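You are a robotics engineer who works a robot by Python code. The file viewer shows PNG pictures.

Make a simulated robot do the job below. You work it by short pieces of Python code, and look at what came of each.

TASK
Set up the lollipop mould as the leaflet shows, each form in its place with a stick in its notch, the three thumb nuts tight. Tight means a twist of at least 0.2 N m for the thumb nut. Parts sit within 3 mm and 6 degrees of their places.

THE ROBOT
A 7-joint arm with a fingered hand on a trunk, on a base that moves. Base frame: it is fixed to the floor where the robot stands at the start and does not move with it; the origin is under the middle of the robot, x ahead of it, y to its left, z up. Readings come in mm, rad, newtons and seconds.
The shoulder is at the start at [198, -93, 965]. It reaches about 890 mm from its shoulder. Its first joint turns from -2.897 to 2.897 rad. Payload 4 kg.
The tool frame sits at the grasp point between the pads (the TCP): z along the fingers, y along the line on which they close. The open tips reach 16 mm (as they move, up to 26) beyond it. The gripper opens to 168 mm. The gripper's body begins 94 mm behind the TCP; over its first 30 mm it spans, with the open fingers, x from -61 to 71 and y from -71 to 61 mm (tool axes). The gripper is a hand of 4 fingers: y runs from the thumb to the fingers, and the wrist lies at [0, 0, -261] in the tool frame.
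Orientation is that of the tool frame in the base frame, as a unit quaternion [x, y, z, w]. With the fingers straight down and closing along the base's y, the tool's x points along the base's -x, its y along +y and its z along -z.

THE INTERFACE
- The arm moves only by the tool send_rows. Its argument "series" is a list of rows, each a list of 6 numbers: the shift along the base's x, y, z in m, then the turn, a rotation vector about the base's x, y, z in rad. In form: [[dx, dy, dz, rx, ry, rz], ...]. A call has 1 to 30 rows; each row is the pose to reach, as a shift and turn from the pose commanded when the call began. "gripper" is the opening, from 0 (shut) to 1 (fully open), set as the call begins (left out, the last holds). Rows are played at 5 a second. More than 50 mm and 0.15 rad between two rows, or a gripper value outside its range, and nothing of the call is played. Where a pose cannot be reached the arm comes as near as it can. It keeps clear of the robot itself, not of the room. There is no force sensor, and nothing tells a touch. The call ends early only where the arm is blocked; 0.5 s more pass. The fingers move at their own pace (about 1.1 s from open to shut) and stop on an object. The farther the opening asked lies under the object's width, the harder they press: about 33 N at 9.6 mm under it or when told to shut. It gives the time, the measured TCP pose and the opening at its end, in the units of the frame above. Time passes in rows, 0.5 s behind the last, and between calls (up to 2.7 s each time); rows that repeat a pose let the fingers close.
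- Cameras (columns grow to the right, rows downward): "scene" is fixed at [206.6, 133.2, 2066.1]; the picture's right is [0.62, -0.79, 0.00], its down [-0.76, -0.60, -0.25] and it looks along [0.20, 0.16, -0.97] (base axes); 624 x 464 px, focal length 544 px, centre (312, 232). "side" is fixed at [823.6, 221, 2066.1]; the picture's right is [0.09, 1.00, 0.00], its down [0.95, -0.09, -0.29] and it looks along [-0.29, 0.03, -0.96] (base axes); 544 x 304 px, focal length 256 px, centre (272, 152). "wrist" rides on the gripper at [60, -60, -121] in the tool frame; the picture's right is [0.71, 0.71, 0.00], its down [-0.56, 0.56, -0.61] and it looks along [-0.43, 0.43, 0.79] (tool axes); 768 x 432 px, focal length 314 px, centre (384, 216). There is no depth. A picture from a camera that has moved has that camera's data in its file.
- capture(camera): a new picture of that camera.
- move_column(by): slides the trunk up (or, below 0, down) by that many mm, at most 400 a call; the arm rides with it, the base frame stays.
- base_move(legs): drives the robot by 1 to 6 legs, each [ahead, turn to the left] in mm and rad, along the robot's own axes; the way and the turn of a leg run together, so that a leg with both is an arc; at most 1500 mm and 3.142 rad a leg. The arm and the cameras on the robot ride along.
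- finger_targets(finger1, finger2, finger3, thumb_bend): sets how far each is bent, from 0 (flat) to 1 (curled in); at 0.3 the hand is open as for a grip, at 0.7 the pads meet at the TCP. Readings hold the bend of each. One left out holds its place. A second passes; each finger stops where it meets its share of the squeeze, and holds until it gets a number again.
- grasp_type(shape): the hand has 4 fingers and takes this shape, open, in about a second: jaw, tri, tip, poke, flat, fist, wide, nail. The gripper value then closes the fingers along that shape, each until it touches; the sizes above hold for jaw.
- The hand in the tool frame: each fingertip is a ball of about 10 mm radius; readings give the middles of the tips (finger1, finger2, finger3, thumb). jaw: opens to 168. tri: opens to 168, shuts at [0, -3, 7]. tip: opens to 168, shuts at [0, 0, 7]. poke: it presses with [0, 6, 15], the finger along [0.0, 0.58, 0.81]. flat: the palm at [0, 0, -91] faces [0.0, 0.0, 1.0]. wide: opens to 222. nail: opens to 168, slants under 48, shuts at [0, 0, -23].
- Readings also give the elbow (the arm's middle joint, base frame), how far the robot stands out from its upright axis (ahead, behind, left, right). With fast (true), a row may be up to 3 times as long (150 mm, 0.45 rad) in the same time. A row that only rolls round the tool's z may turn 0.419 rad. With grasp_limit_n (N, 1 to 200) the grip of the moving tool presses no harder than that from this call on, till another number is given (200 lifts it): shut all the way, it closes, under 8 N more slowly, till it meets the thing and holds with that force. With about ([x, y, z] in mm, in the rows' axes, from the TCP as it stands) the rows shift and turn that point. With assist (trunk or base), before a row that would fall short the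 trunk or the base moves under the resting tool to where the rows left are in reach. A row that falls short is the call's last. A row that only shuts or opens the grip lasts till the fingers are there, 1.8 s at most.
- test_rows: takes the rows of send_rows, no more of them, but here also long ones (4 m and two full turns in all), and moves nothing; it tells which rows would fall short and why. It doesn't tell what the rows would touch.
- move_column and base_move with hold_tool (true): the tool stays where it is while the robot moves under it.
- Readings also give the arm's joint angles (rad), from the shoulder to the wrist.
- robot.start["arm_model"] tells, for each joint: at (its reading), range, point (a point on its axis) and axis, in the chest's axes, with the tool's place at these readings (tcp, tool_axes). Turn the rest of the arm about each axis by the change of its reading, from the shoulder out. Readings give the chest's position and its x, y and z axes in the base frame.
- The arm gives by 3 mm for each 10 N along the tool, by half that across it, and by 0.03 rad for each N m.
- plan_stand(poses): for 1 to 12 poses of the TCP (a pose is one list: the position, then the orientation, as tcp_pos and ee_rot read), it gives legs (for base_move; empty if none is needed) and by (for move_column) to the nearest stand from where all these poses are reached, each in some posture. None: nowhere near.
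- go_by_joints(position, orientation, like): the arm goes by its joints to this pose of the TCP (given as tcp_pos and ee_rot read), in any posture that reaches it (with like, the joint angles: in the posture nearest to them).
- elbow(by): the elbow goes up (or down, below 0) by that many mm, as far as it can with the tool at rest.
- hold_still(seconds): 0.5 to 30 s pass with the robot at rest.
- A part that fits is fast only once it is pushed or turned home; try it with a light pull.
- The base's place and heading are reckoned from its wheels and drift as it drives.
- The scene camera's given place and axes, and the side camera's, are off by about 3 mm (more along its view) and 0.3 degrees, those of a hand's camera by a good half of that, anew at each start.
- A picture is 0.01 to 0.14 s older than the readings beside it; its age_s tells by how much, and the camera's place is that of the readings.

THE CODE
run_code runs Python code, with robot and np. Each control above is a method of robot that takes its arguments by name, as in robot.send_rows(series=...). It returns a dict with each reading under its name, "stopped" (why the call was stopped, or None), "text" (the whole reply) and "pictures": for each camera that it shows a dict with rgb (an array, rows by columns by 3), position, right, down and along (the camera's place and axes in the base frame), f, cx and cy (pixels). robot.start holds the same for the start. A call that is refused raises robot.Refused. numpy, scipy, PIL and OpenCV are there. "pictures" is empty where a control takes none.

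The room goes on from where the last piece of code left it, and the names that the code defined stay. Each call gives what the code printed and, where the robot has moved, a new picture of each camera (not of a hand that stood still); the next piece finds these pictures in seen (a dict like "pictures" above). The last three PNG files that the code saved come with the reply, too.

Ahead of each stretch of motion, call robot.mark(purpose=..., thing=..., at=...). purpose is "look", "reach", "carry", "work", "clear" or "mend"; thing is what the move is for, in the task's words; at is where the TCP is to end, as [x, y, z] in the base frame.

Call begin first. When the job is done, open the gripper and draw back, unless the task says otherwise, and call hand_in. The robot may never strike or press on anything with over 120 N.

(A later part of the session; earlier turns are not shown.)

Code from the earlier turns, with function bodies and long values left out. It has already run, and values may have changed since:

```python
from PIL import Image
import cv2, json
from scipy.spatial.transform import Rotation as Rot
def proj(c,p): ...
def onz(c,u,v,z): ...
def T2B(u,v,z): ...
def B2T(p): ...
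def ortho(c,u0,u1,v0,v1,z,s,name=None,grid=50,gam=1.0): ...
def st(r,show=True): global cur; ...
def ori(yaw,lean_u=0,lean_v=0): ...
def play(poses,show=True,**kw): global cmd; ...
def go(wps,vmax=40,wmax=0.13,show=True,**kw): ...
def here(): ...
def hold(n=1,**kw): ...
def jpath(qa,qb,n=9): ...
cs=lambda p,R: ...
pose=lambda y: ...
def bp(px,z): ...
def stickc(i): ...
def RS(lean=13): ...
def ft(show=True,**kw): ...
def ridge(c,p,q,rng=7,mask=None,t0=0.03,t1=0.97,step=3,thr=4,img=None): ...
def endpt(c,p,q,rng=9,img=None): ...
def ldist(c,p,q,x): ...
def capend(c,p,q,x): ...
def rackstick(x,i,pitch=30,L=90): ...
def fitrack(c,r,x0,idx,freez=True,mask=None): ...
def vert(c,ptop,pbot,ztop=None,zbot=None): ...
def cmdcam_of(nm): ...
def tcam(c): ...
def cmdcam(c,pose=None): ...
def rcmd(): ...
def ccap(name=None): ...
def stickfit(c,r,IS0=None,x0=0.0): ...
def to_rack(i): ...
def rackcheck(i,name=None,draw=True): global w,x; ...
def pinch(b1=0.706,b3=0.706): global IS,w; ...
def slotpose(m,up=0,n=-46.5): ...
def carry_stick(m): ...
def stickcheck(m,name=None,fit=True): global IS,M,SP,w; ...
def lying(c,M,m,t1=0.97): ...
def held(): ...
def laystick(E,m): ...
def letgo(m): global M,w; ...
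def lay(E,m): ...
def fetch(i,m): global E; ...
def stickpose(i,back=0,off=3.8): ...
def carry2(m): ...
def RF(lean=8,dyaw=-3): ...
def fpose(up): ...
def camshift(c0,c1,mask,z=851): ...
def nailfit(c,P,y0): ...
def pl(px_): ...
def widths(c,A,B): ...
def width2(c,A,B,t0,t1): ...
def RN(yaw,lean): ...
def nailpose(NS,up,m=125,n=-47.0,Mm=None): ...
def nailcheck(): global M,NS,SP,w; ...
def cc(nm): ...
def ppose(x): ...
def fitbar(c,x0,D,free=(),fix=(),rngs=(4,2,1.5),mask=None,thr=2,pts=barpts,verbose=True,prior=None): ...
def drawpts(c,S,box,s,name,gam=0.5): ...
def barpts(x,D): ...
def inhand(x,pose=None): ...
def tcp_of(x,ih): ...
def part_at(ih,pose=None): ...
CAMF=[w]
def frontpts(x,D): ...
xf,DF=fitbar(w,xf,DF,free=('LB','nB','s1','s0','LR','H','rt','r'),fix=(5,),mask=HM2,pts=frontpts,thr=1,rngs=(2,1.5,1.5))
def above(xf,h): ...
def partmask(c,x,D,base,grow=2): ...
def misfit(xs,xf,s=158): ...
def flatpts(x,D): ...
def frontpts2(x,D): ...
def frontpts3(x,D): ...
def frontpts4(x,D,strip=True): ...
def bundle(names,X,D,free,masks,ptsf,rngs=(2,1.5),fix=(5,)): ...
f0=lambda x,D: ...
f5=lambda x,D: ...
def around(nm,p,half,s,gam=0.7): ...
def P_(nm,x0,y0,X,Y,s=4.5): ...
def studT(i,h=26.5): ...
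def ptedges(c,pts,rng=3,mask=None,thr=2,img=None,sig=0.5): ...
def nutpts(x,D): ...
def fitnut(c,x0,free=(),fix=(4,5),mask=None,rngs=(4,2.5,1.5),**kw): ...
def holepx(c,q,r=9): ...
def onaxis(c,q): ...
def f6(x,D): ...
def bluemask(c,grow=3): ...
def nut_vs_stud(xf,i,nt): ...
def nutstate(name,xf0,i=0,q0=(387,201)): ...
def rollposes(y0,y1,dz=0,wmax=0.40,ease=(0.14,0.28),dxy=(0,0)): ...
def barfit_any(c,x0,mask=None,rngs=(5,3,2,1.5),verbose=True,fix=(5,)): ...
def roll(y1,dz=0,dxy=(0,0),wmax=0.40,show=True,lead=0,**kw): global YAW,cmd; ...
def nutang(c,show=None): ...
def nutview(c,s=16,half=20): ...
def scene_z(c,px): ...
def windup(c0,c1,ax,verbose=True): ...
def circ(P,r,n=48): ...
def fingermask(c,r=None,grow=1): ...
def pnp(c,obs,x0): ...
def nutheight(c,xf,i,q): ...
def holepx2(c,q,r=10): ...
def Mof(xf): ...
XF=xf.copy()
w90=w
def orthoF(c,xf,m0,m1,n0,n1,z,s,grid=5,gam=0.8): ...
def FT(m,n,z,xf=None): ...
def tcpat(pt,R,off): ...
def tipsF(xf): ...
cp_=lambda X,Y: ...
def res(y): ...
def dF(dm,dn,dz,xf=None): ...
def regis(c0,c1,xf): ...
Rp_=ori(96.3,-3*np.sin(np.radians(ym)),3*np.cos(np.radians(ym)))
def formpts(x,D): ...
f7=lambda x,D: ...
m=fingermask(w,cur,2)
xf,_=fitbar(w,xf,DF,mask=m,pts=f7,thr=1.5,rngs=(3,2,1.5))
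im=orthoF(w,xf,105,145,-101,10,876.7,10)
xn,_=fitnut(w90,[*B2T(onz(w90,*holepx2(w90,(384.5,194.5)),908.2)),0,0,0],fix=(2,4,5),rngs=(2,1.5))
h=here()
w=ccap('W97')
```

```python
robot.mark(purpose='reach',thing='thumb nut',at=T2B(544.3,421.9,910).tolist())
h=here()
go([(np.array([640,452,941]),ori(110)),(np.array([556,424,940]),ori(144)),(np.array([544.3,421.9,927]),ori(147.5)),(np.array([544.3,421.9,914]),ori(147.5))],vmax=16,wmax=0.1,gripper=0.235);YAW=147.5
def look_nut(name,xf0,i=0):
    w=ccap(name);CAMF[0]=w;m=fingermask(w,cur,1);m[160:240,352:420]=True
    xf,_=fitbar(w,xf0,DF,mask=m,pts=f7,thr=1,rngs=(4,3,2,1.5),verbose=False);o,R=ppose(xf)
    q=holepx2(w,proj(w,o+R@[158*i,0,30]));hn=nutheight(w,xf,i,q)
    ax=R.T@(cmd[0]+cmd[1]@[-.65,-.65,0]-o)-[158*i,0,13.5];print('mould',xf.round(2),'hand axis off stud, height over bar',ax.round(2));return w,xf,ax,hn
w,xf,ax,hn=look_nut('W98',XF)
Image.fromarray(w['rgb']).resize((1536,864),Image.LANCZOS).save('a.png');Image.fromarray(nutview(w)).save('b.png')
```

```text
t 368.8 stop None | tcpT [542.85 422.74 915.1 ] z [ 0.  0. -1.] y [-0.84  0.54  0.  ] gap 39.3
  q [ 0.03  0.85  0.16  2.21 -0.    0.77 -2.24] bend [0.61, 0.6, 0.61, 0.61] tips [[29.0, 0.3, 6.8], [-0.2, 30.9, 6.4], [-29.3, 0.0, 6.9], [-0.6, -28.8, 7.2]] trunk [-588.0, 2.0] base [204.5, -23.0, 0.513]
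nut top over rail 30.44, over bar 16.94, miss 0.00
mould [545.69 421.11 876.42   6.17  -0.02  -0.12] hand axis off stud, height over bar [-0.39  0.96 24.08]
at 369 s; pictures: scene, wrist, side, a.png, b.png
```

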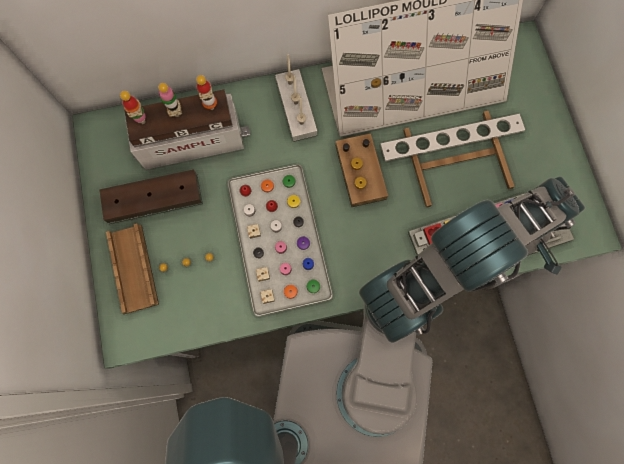

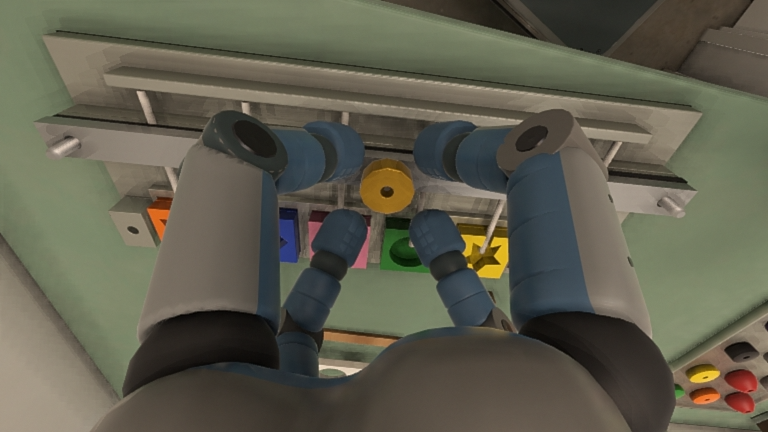

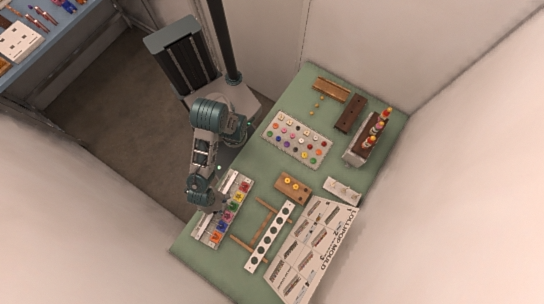

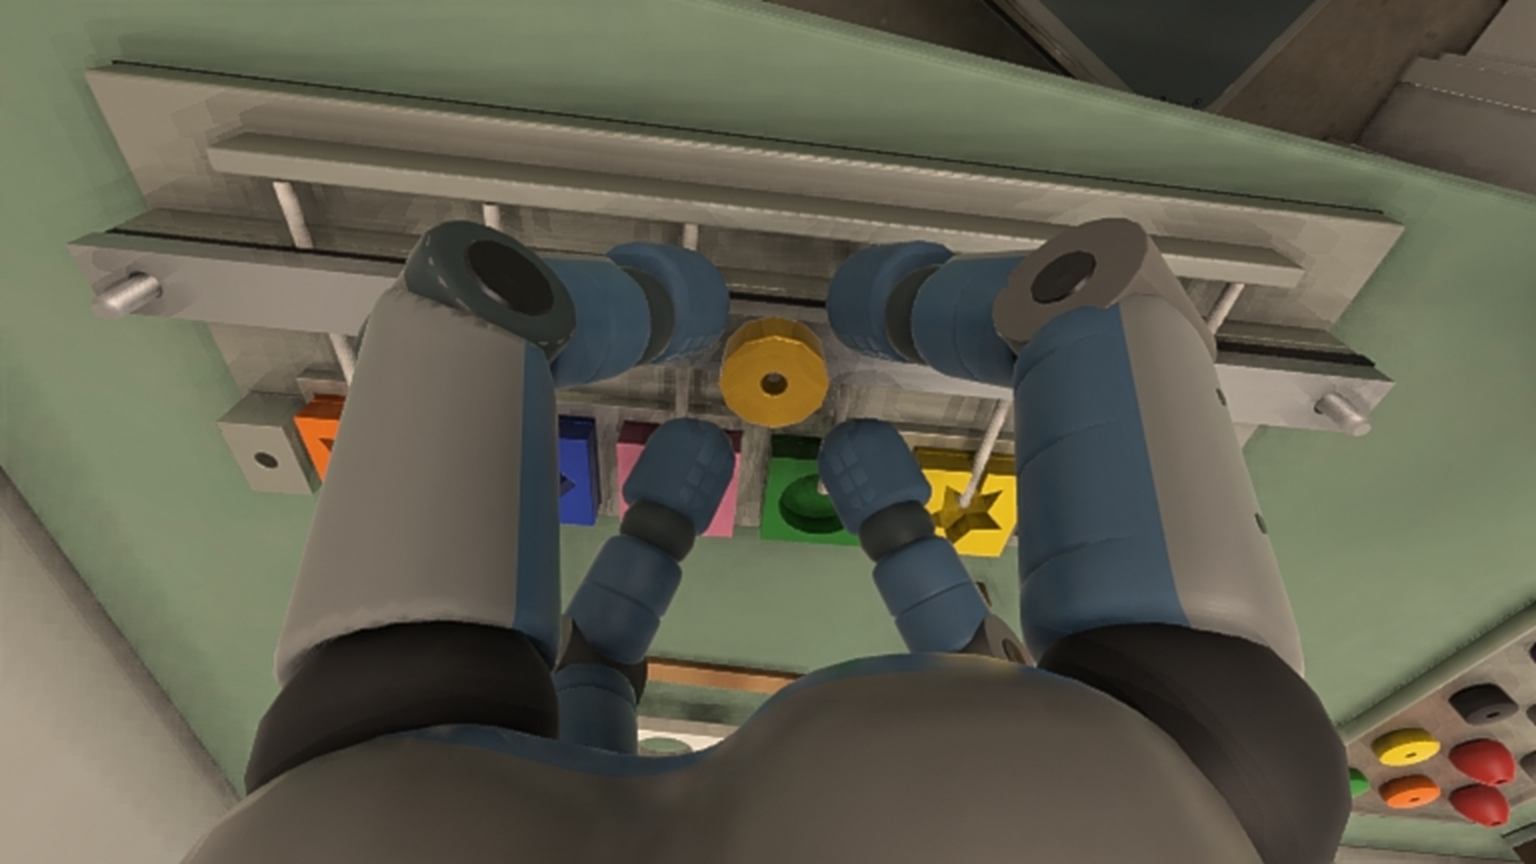

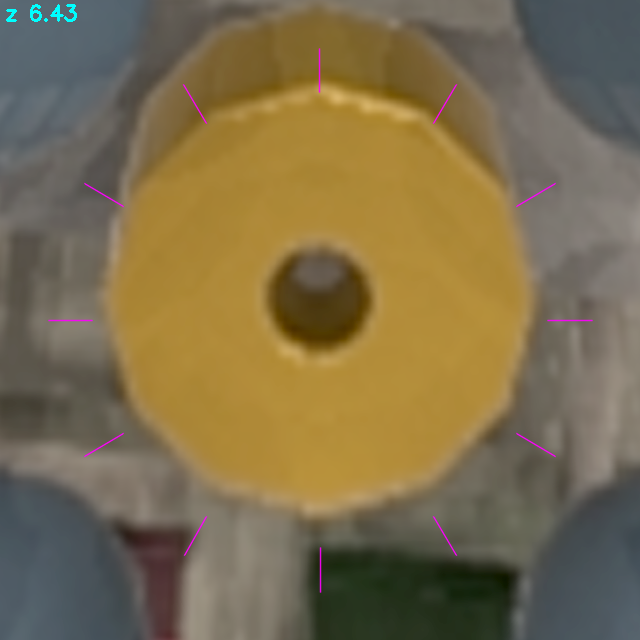

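```python
robot.mark(purpose='work',thing='thumb nut',at=T2B(544.6,421.2,909.5).tolist())
go([(np.array([544.6,421.1,909.5]),ori(YAW))],vmax=4)
hold(2,gripper=0.125)
w,xf,ax,hn=look_nut('W99',xf);print(onaxis(w,holepx2(w,(387.5,199))))
Image.fromarray(nutview(w)).save('b.png')
```

```text
t 369.5 stop None | tcpT [542.8  421.39 908.8 ] z [ 0.  0. -1.] y [-0.84  0.54  0.  ] gap 39.1
  q [ 0.03  0.85  0.17  2.22 -0.    0.75 -2.24] bend [0.61, 0.6, 0.61, 0.61] tips [[29.0, 0.3, 6.8], [-0.2, 30.9, 6.4], [-29.3, 0.0, 6.9], [-0.6, -28.8, 7.2]] trunk [-588.0, 2.0] base [204.5, -23.0, 0.513]
t 371.8 stop None | tcpT [543.71 422.02 908.2 ] z [ 0.    0.01 -1.  ] y [-0.84  0.54  0.  ] gap 25.5
  q [ 0.03  0.85  0.17  2.22 -0.    0.74 -2.24] bend [0.66, 0.66, 0.65, 0.64] tips [[20.2, 0.2, 5.0], [0.2, 19.7, 4.9], [-20.5, 0.4, 5.2], [0.0, -20.0, 6.5]] trunk [-588.0, 2.0] base [204.5, -23.0, 0.513]
nut top over rail 30.45, over bar 16.95, miss 0.04
mould [545.37 420.91 878.44   6.25  -0.05  -0.1 ] hand axis off stud, height over bar [ 0.14  0.31 17.56]
[-0.57 -0.55  1.06]
at 372 s; pictures: scene, wrist, side, b.png
```

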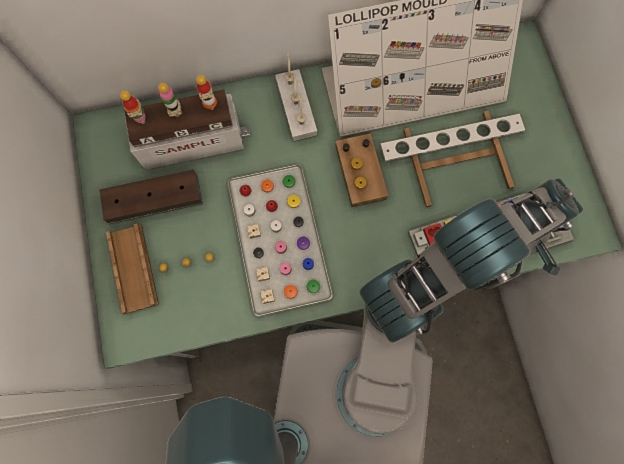

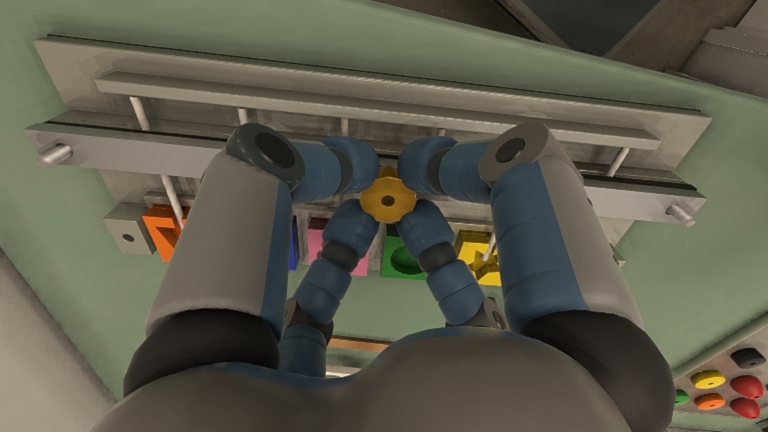

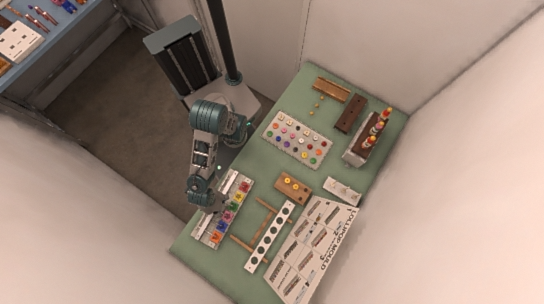

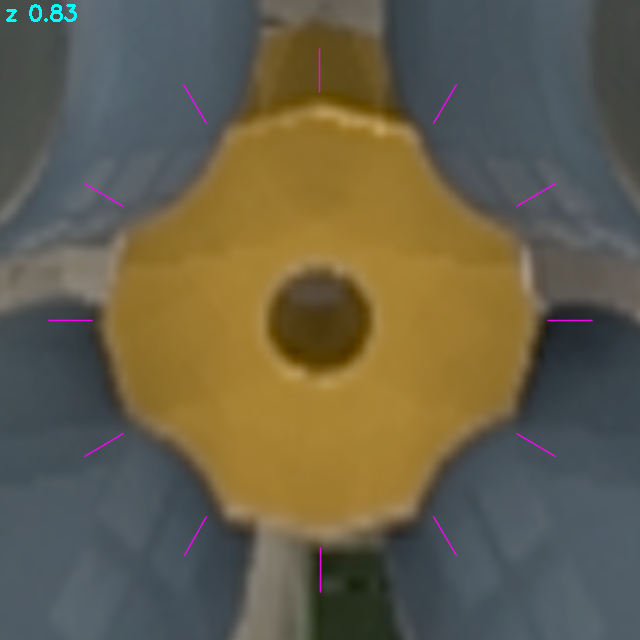

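```python
def nutview(c,s=16,half=20,q0=(387.5,200)):
    t=tcam(c);q=holepx2(c,q0);P=onaxis(c,q);a=(np.arange(2*half*s)+.5)/s-half;aa,bb=np.meshgrid(a,a)
    e1=np.array([1,1,0])/2**.5;e2=np.array([-1,1,0])/2**.5
    px=(proj(t,P+aa[...,None]*e1+bb[...,None]*e2)-.5).astype(np.float32)
    im=cv2.remap(c['rgb'],px[...,0],px[...,1],cv2.INTER_CUBIC);im=(255*(im/255.)**0.7).astype(np.uint8)
    for k in range(12):
        d=np.array([np.cos(np.radians(30*k)),np.sin(np.radians(30*k))]);p0=(half+d*14.2)*s;p1=(half+d*17)*s
        cv2.line(im,tuple(int(v) for v in p0),tuple(int(v) for v in p1),(255,0,255),1,cv2.LINE_AA)
    cv2.putText(im,'z %.2f'%P[2],(5,20),0,0.7,(0,255,255),2)
    return im
def lag():
    R=Rot.from_quat(cur['ee_rot']).as_matrix();d=np.degrees(Rot.from_matrix(R@cmd[1].T).as_rotvec());print('lag deg',d.round(2));return d[2]
w0=w
roll(YAW-180,dz=1.2,wmax=0.3)
w=ccap('W100');lag()
xb=barfit_any(w,[xf[0],xf[1],xf[2]+13.5,xf[3],0,0]);print('hand over bar',here()[2]-xb[2])
Image.fromarray(np.hstack([nutview(w0),nutview(w)])).save('b.png')
```

```text
t 374.6 stop None | tcpT [544.1 421.7 908. ] z [-0. -0. -1.] y [ 0.84 -0.54 -0.  ] gap 25.4
  q [-0.19  1.13  0.27  2.08 -0.    0.79  0.84] bend [0.66, 0.66, 0.66, 0.64] tips [[18.2, 0.4, 5.0], [0.2, 19.1, 5.0], [-20.1, 0.3, 6.6], [0.1, -19.1, 5.4]] trunk [-588.0, 2.0] base [204.5, -23.0, 0.513]
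lag deg [ 0.08  0.24 -0.19]
part [543.25 421.31 893.25 185.53  -0.02   0.  ] {} n 135 med 0.09 {np.str_('end'): (15, 0.01), np.str_('far'): (51, -0.06), np.str_('near'): (69, -0.01)}
hand over bar 17.454825444841617
at 375 s; pictures: scene, wrist, side, b.png
```

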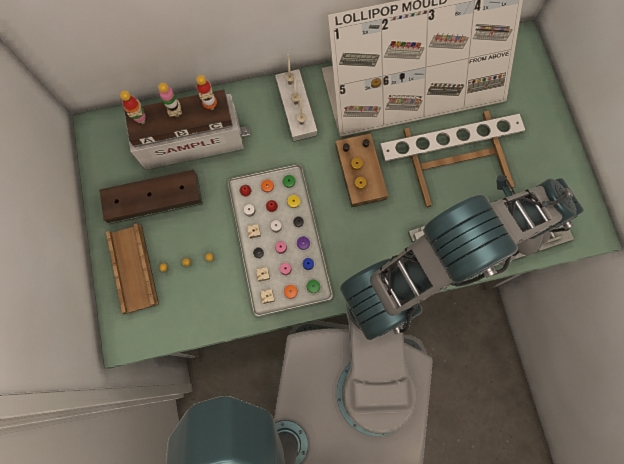

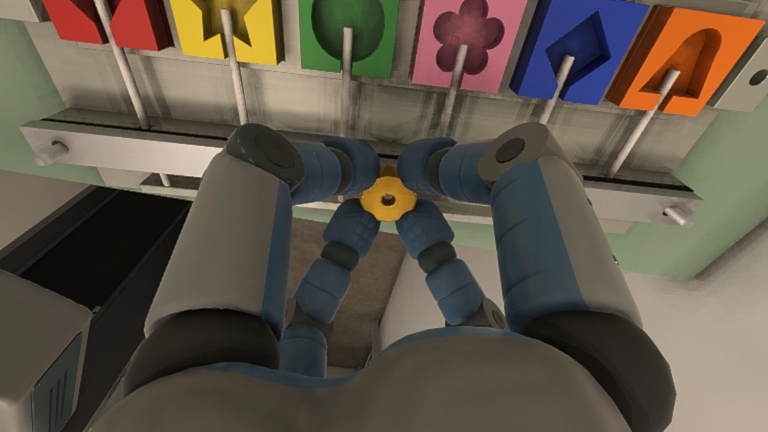

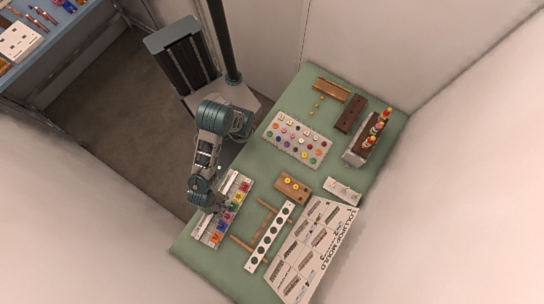

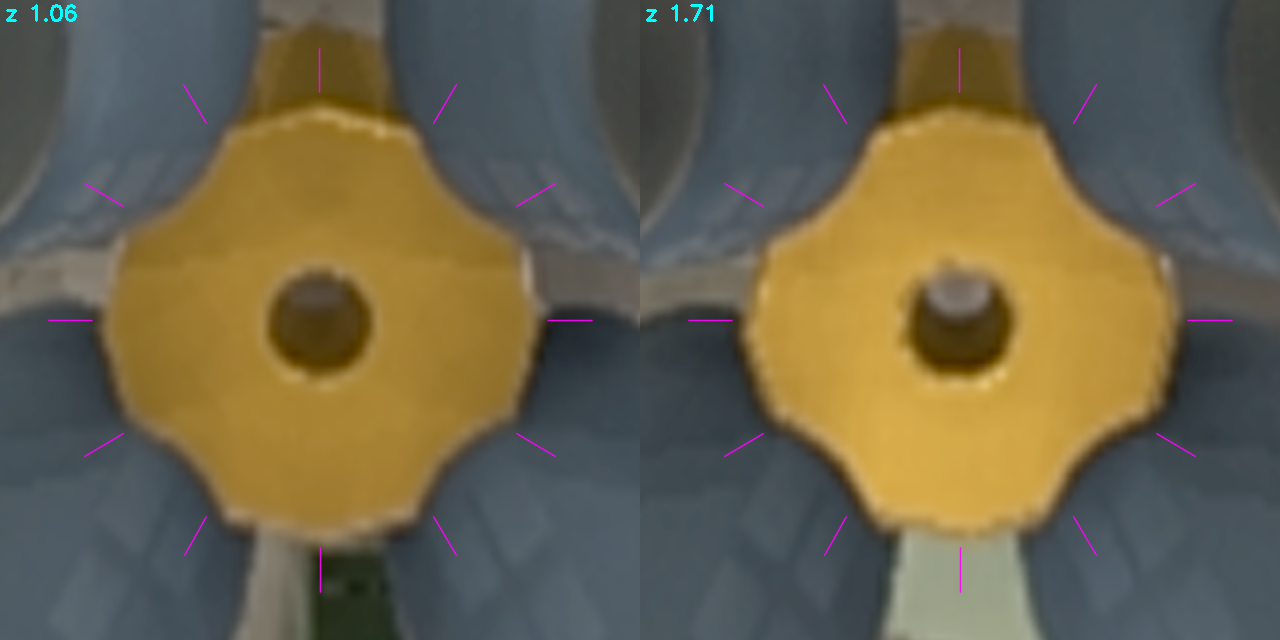

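```python
roll(YAW-120,dz=0.2,wmax=0.35)
w1=ccap('W101');lag()
def rewind(y1,zup,g=0.235):
    "let go while rising, then wind the wrist back"
    global YAW,cmd
    p=cmd[0].copy();p[2]=zup;first=[(p,cmd[1]),(p,cmd[1])]
    c0=cmd;cmd=(p,cmd[1]);ps=rollposes(YAW,y1);cmd=c0
    r=play(first+ps,gripper=g)
    if not r['stopped']: YAW=y1
rewind(147.5,914.5)
w,xf,ax,hn=look_nut('W102',xf)
Image.fromarray(np.hstack([nutview(w1),nutview(w,q0=(387,192))])).save('b.png')
```

```text
t 376.6 stop None | tcpT [543.69 421.88 907.8 ] z [-0.  0. -1.] y [-0.89 -0.46  0.  ] gap 25.2
  q [-0.28  1.24  0.32  2.01 -0.    0.81  2.91] bend [0.66, 0.66, 0.66, 0.64] tips [[18.2, 0.4, 5.0], [0.2, 19.1, 5.0], [-20.1, 0.3, 6.6], [0.1, -19.1, 5.4]] trunk [-588.0, 2.0] base [204.5, -23.0, 0.513]
lag deg [ 0.18  0.14 -0.14]
t 380.8 stop None | tcpT [543.31 423.12 914.9 ] z [-0.  0. -1.] y [-0.84  0.54  0.  ] gap 38.9
  q [ 0.04  0.83  0.16  2.21 -0.    0.77 -2.25] bend [0.61, 0.61, 0.6, 0.61] tips [[29.5, 0.2, 6.2], [-0.2, 30.2, 6.3], [-30.1, -0.1, 6.8], [0.4, -28.7, 6.9]] trunk [-588.0, 2.0] base [204.5, -23.0, 0.513]
nut top over rail 29.62, over bar 16.12, miss 0.06
mould [545.39 421.77 877.18   5.94   0.22  -0.05] hand axis off stud, height over bar [ 0.2  -0.52 23.82]
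at 381 s; pictures: scene, wrist, side, b.png
```

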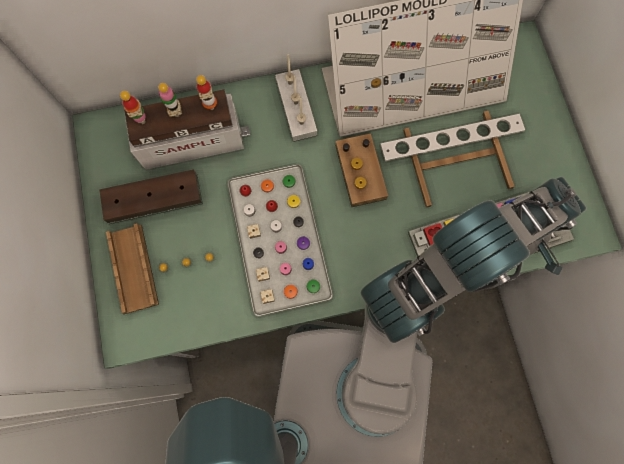

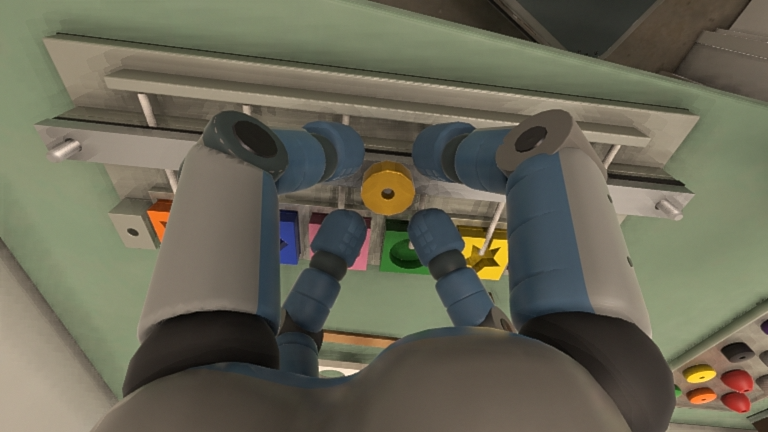

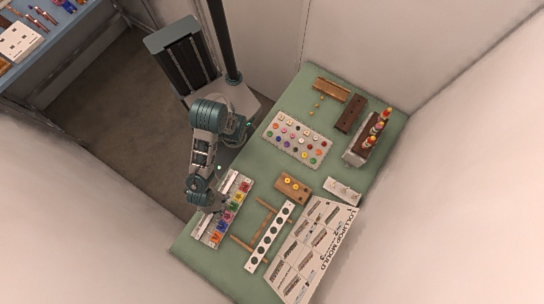

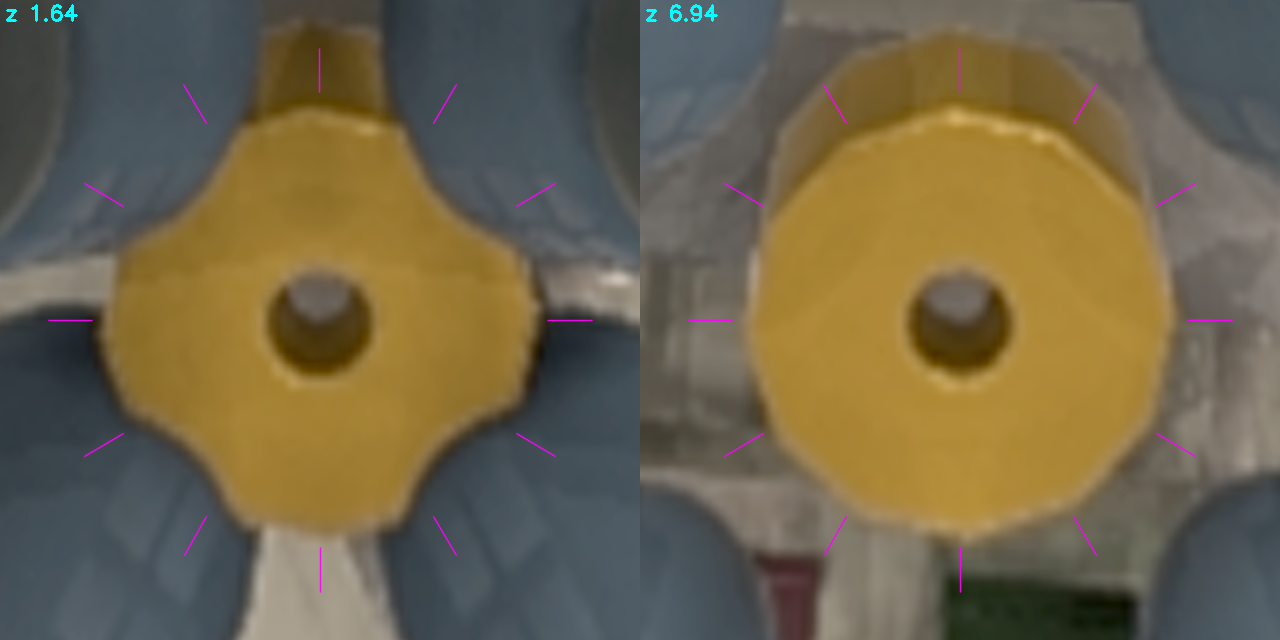

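```python
def regrip(xy,z,g):
    p=(T2B(xy[0],xy[1],z),cmd[1]);mid=(T2B(xy[0],xy[1],(z*2+here()[2])/3),cmd[1])
    play([mid,p],show=False);hold(2,gripper=g,show=False)
regrip((544.5,421.4),910.3,0.125)
w0,xf,ax,hn=look_nut('W103',xf)
roll(YAW-180,dz=0.4,wmax=0.3)
w=ccap('W104');lag()
xb=barfit_any(w,[xf[0],xf[1],xf[2]+13.5,xf[3],0,0]);print('hand over bar',here()[2]-xb[2])
Image.fromarray(np.hstack([nutview(w0),nutview(w)])).save('b.png')
```

```text
nut top over rail 29.66, over bar 16.16, miss 0.17
mould [544.82 420.97 879.08   5.98   0.22  -0.03] hand axis off stud, height over bar [ 0.76  0.55 17.72]
t 386.3 stop None | tcpT [544.27 421.97 908.4 ] z [-0.01 -0.   -1.  ] y [ 0.84 -0.54 -0.  ] gap 24.1
  q [-0.18  1.12  0.27  2.08  0.    0.8   0.84] bend [0.65, 0.65, 0.66, 0.65] tips [[20.0, 0.2, 5.7], [-0.3, 20.1, 6.9], [-18.8, 0.0, 6.0], [-0.4, -19.5, 5.8]] trunk [-588.0, 2.0] base [204.5, -23.0, 0.513]
lag deg [ 0.06  0.36 -0.19]
part [543.3  421.56 892.7  185.43  -0.38   0.  ] {} n 136 med 0.1 {np.str_('end'): (16, 0.04), np.str_('far'): (51, -0.15), np.str_('near'): (69, -0.04)}
hand over bar 18.00075818302389
at 386 s; pictures: scene, wrist, side, b.png
```

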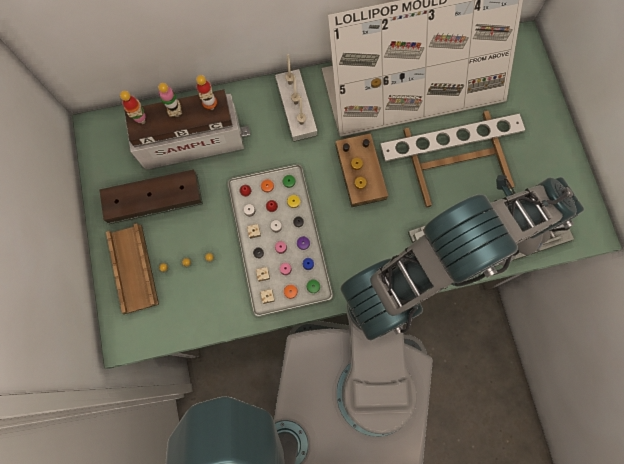

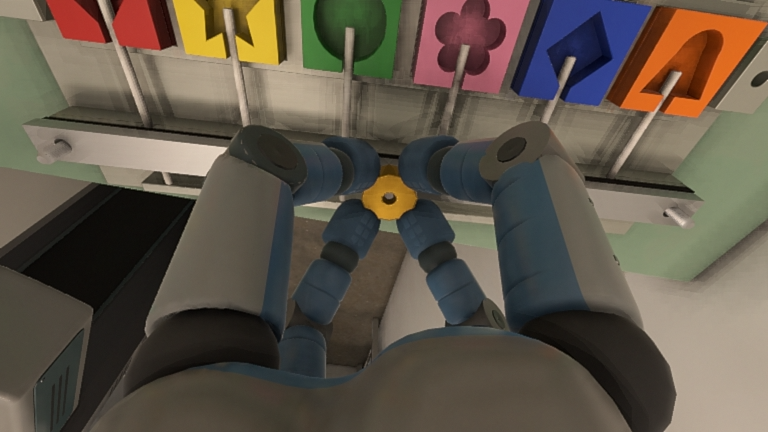

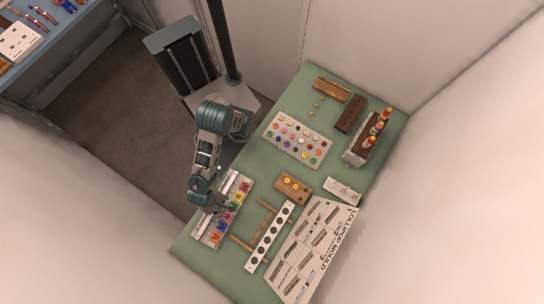

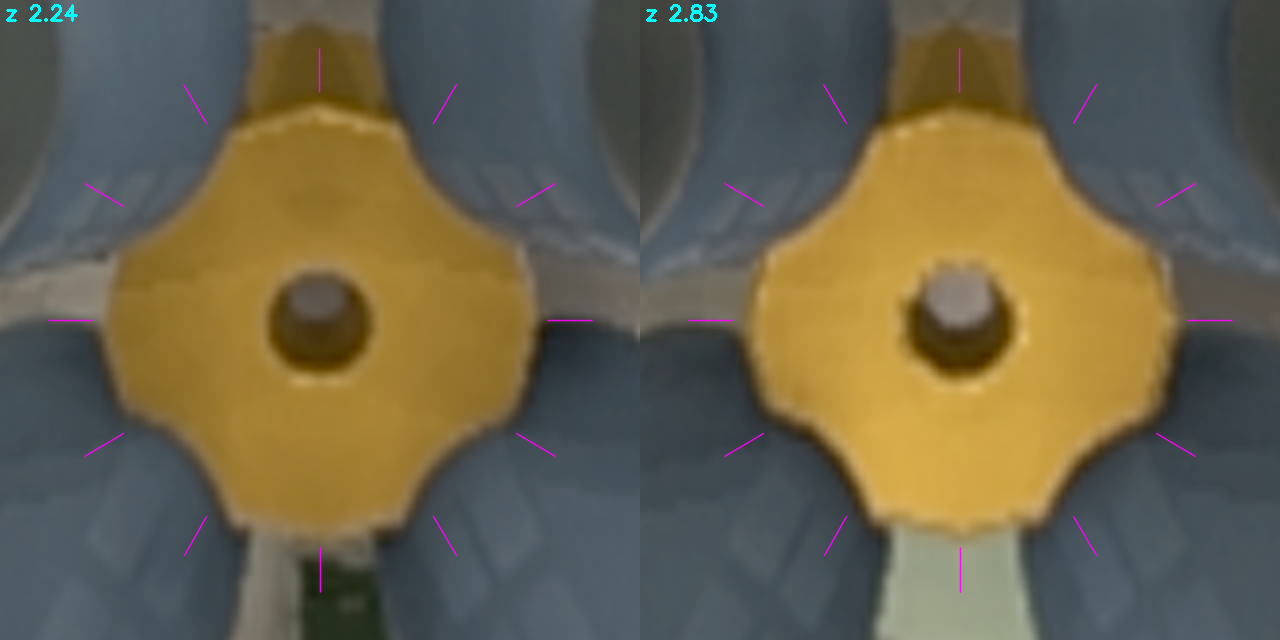

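```python
w0=w
roll(YAW-120,dz=-0.2,wmax=0.3)
w=ccap('W105');lag()
Image.fromarray(np.hstack([nutview(w0),nutview(w)])).save('b.png')
windup(cc('W101'),w,[545,421,908]);
```

```text
t 388.4 stop None | tcpT [543.87 422.29 909.3 ] z [ 0. -0. -1.] y [-0.89 -0.46 -0.  ] gap 24.1
  q [-0.28  1.24  0.31  2.02 -0.    0.81  2.91] bend [0.65, 0.65, 0.66, 0.65] tips [[20.0, 0.2, 5.7], [-0.3, 20.1, 6.9], [-18.8, 0.0, 6.0], [-0.4, -19.5, 5.8]] trunk [-588.0, 2.0] base [204.5, -23.0, 0.513]
lag deg [-0.09 -0.07 -0.14]
shift [0.34 0.22 0.94] turn [-0.04 -0.36  0.51] n 123 med 0.19
at 388 s; pictures: scene, wrist, side, b.png
```

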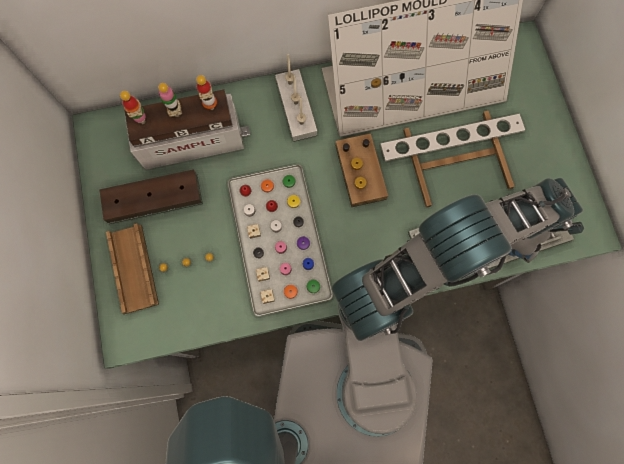

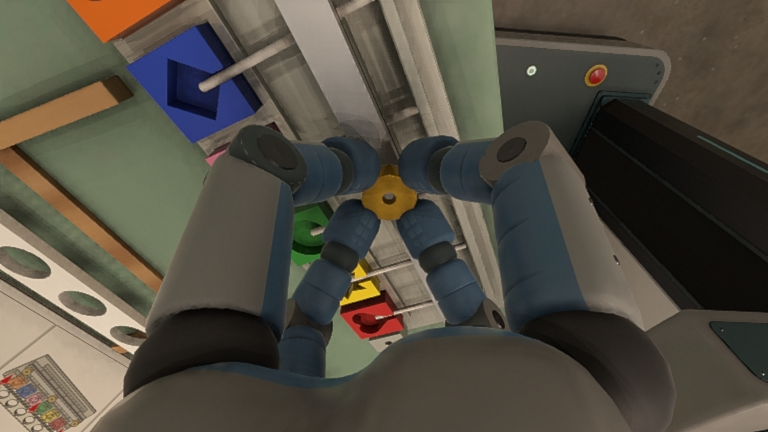

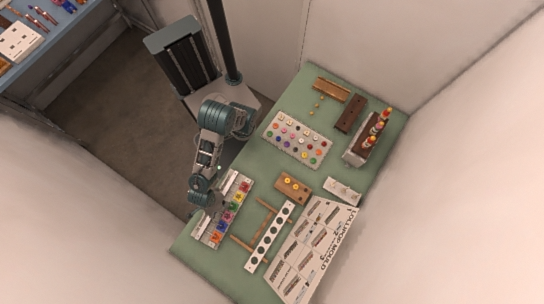

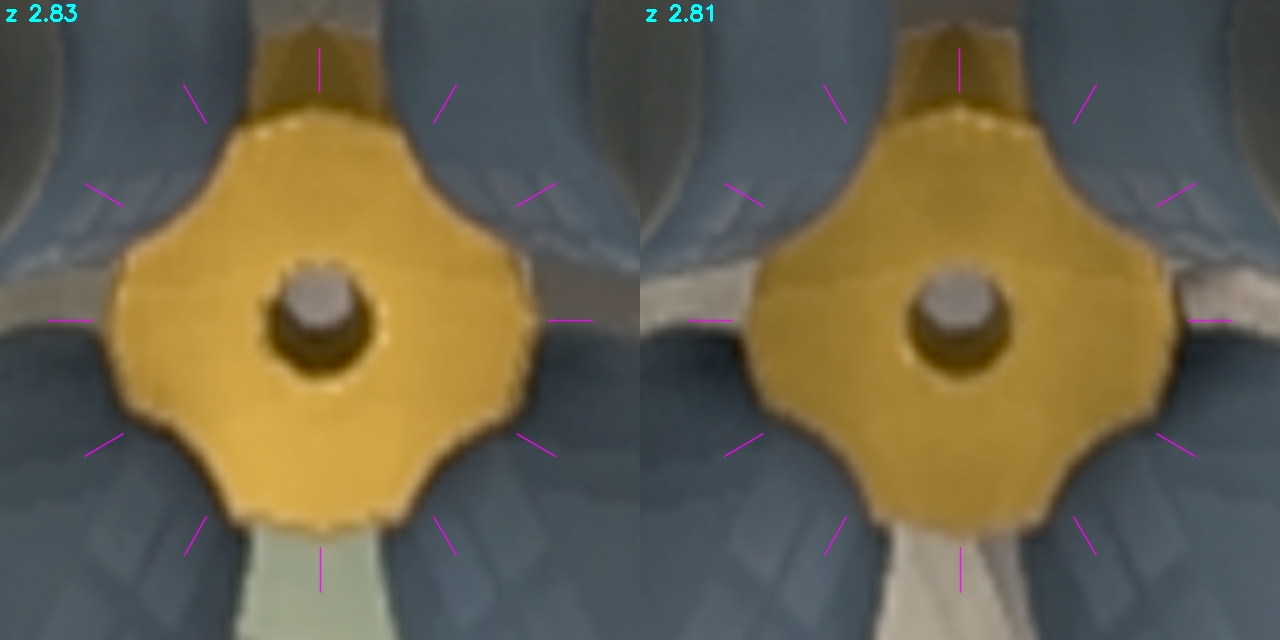

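```python
rewind(147.5,914.5)
w,xf,ax,hn=look_nut('W106',xf)
regrip((544.2,421.3),909.6,0.125)
w0,xf,ax,hn=look_nut('W107',xf);lag()
roll(YAW-120,dz=0.2,wmax=0.25)
w=ccap('W108');lag()
Image.fromarray(np.hstack([nutview(w0),nutview(w)])).save('b.png')
```

```text
t 392.8 stop None | tcpT [544.34 423.45 915.1 ] z [-0. -0. -1.] y [-0.84  0.54  0.  ] gap 41.2
  q [ 0.05  0.81  0.16  2.22 -0.    0.77 -2.23] bend [0.61, 0.61, 0.61, 0.6] tips [[29.4, 0.1, 6.5], [1.0, 29.0, 5.8], [-28.3, 0.1, 5.6], [-0.2, -29.2, 6.0]] trunk [-588.0, 2.0] base [204.5, -23.0, 0.513]
nut top over rail 28.75, over bar 15.25, miss 0.07
mould [545.27 420.86 877.96   6.1    0.23   0.  ] hand axis off stud, height over bar [ 0.36  0.72 23.04]
nut top over rail 28.85, over bar 15.35, miss 0.13
mould [545.44 421.54 878.93   6.14   0.27   0.01] hand axis off stud, height over bar [-0.2   0.   17.17]
lag deg [ 0.19  0.26 -0.08]
t 398.8 stop None | tcpT [545.08 422.25 909.3 ] z [ 0.  0. -1.] y [0.88 0.47 0.  ] gap 28.1
  q [-0.15  1.08  0.26  2.11 -0.    0.78 -0.21] bend [0.66, 0.66, 0.66, 0.63] tips [[19.0, -0.3, 5.1], [-0.3, 18.6, 4.9], [-19.7, -0.6, 6.0], [-0.2, -20.2, 3.7]] trunk [-588.0, 2.0] base [204.5, -23.0, 0.513]
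lag deg [-0.02 -0.16  0.34]
at 399 s; pictures: scene, wrist, side, b.png
```

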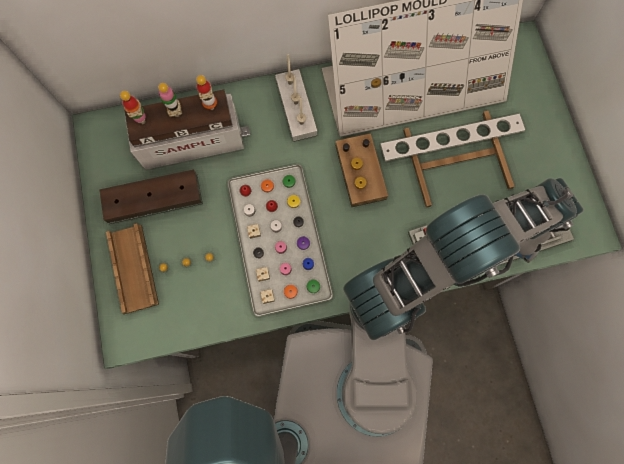

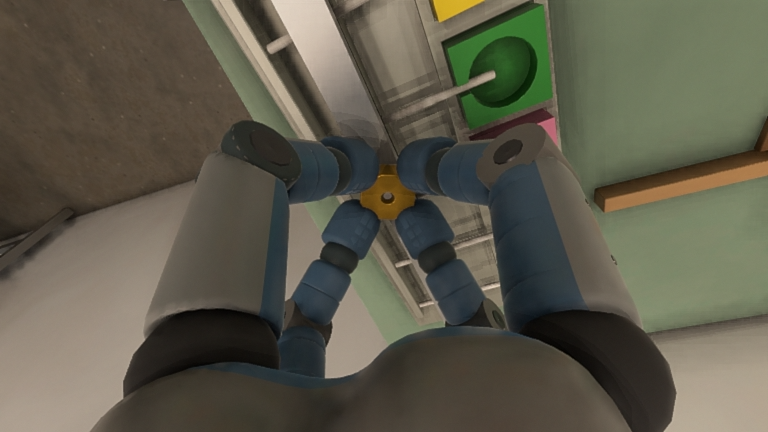

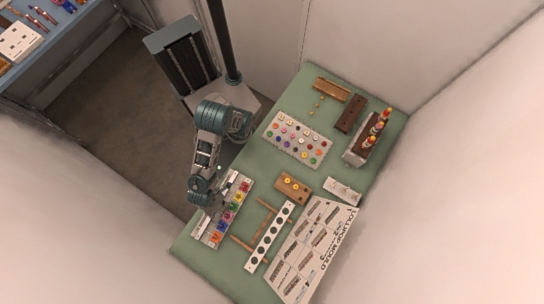

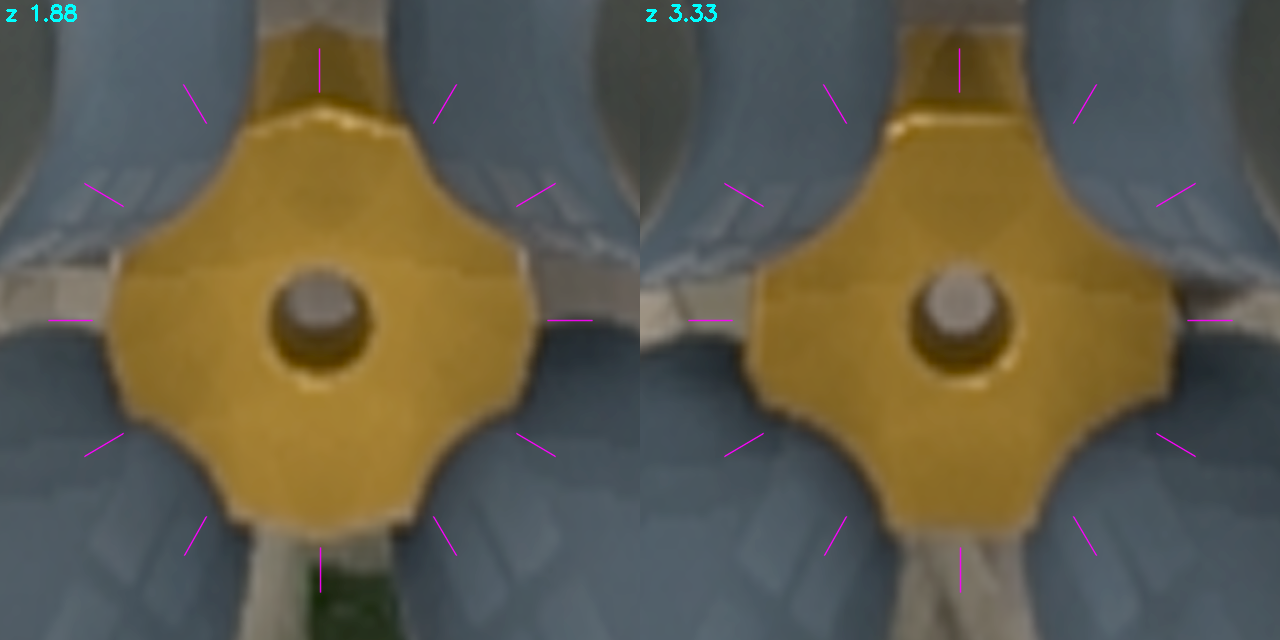

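```python
w0=w
roll(YAW-20,dz=-0.5,wmax=0.12)
w=ccap('W109');lag()
Image.fromarray(np.hstack([nutview(w0),nutview(w)])).save('b.png')
windup(w0,w,[545,421,908]);
```

```text
t 399.9 stop None | tcpT [545.06 422.11 909.  ] z [ 0.  0. -1.] y [0.99 0.13 0.  ] gap 28.0
  q [-0.17  1.11  0.27  2.1  -0.    0.78  0.14] bend [0.66, 0.66, 0.66, 0.63] tips [[19.0, -0.3, 5.1], [-0.3, 18.6, 4.9], [-18.2, 0.4, 4.5], [-0.2, -20.2, 3.7]] trunk [-588.0, 2.0] base [204.5, -23.0, 0.513]
lag deg [ 0.06 -0.1   0.1 ]
shift [-0.08 -0.63 -0.17] turn [ 0.56 -0.07  0.11] n 75 med 4.67
at 400 s; pictures: scene, wrist, side, b.png
```

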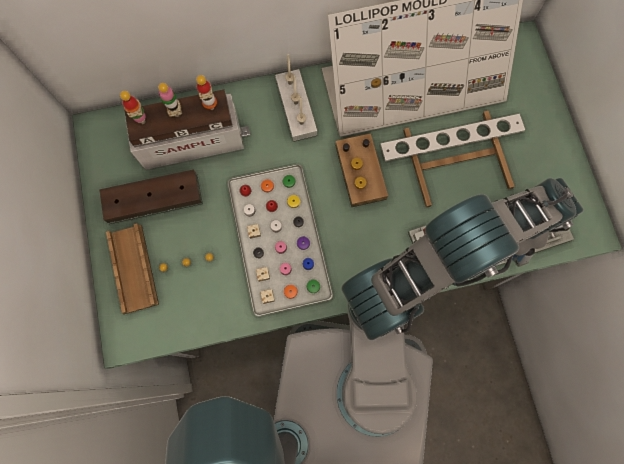

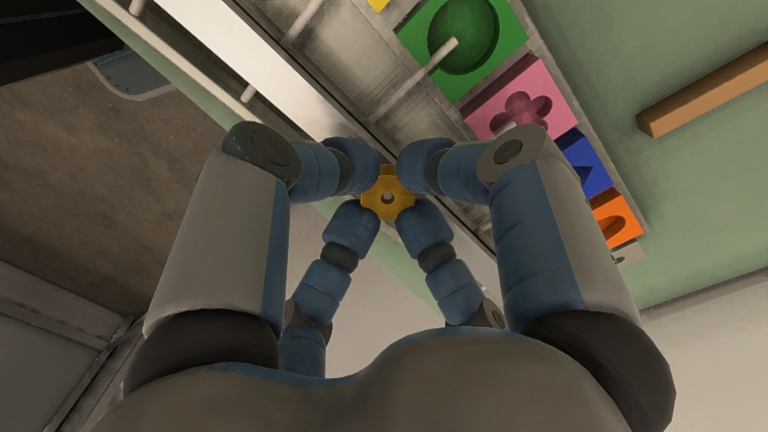

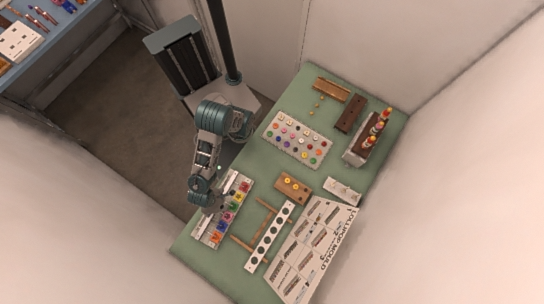

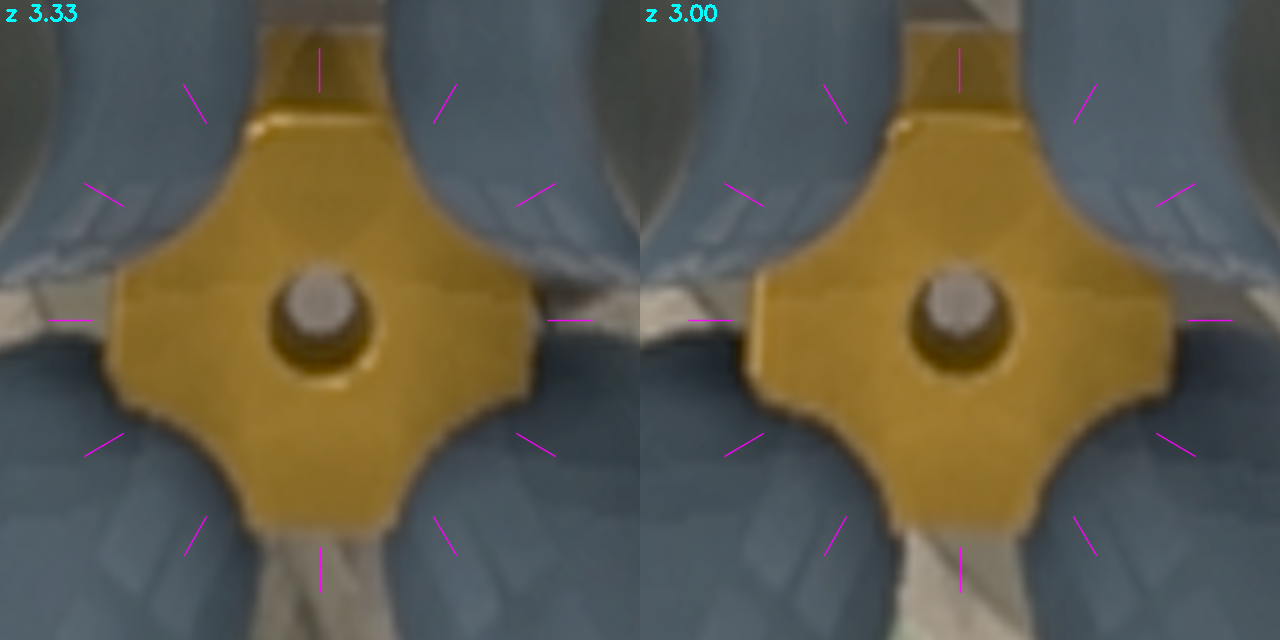

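```python
w0=w
roll(YAW-40,dz=0,wmax=0.2)
w=ccap('W110');lag()
xb=barfit_any(w,[xf[0],xf[1],xf[2]+13.5,xf[3],0,0]);print('hand over bar',here()[2]-xb[2])
Image.fromarray(np.hstack([nutview(w0),nutview(w)])).save('b.png')
```

```text
t 401.4 stop None | tcpT [545.1  421.75 909.  ] z [ 0.  0. -1.] y [ 0.84 -0.54  0.  ] gap 28.1
  q [-0.21  1.15  0.28  2.07  0.    0.78  0.83] bend [0.66, 0.66, 0.66, 0.63] tips [[19.0, -0.3, 5.1], [-0.3, 18.6, 4.9], [-18.2, 0.4, 4.5], [-0.2, -20.2, 3.7]] trunk [-588.0, 2.0] base [204.5, -23.0, 0.513]
lag deg [ 0.    0.   -0.08]
part [547.34 421.54 891.44 185.64   0.37   0.  ] {} n 121 med 0.09 {np.str_('end'): (3, 0.07), np.str_('far'): (49, -0.02), np.str_('near'): (69, 0.0)}
hand over bar 17.857444265196705
at 401 s; pictures: scene, wrist, side, b.png
```

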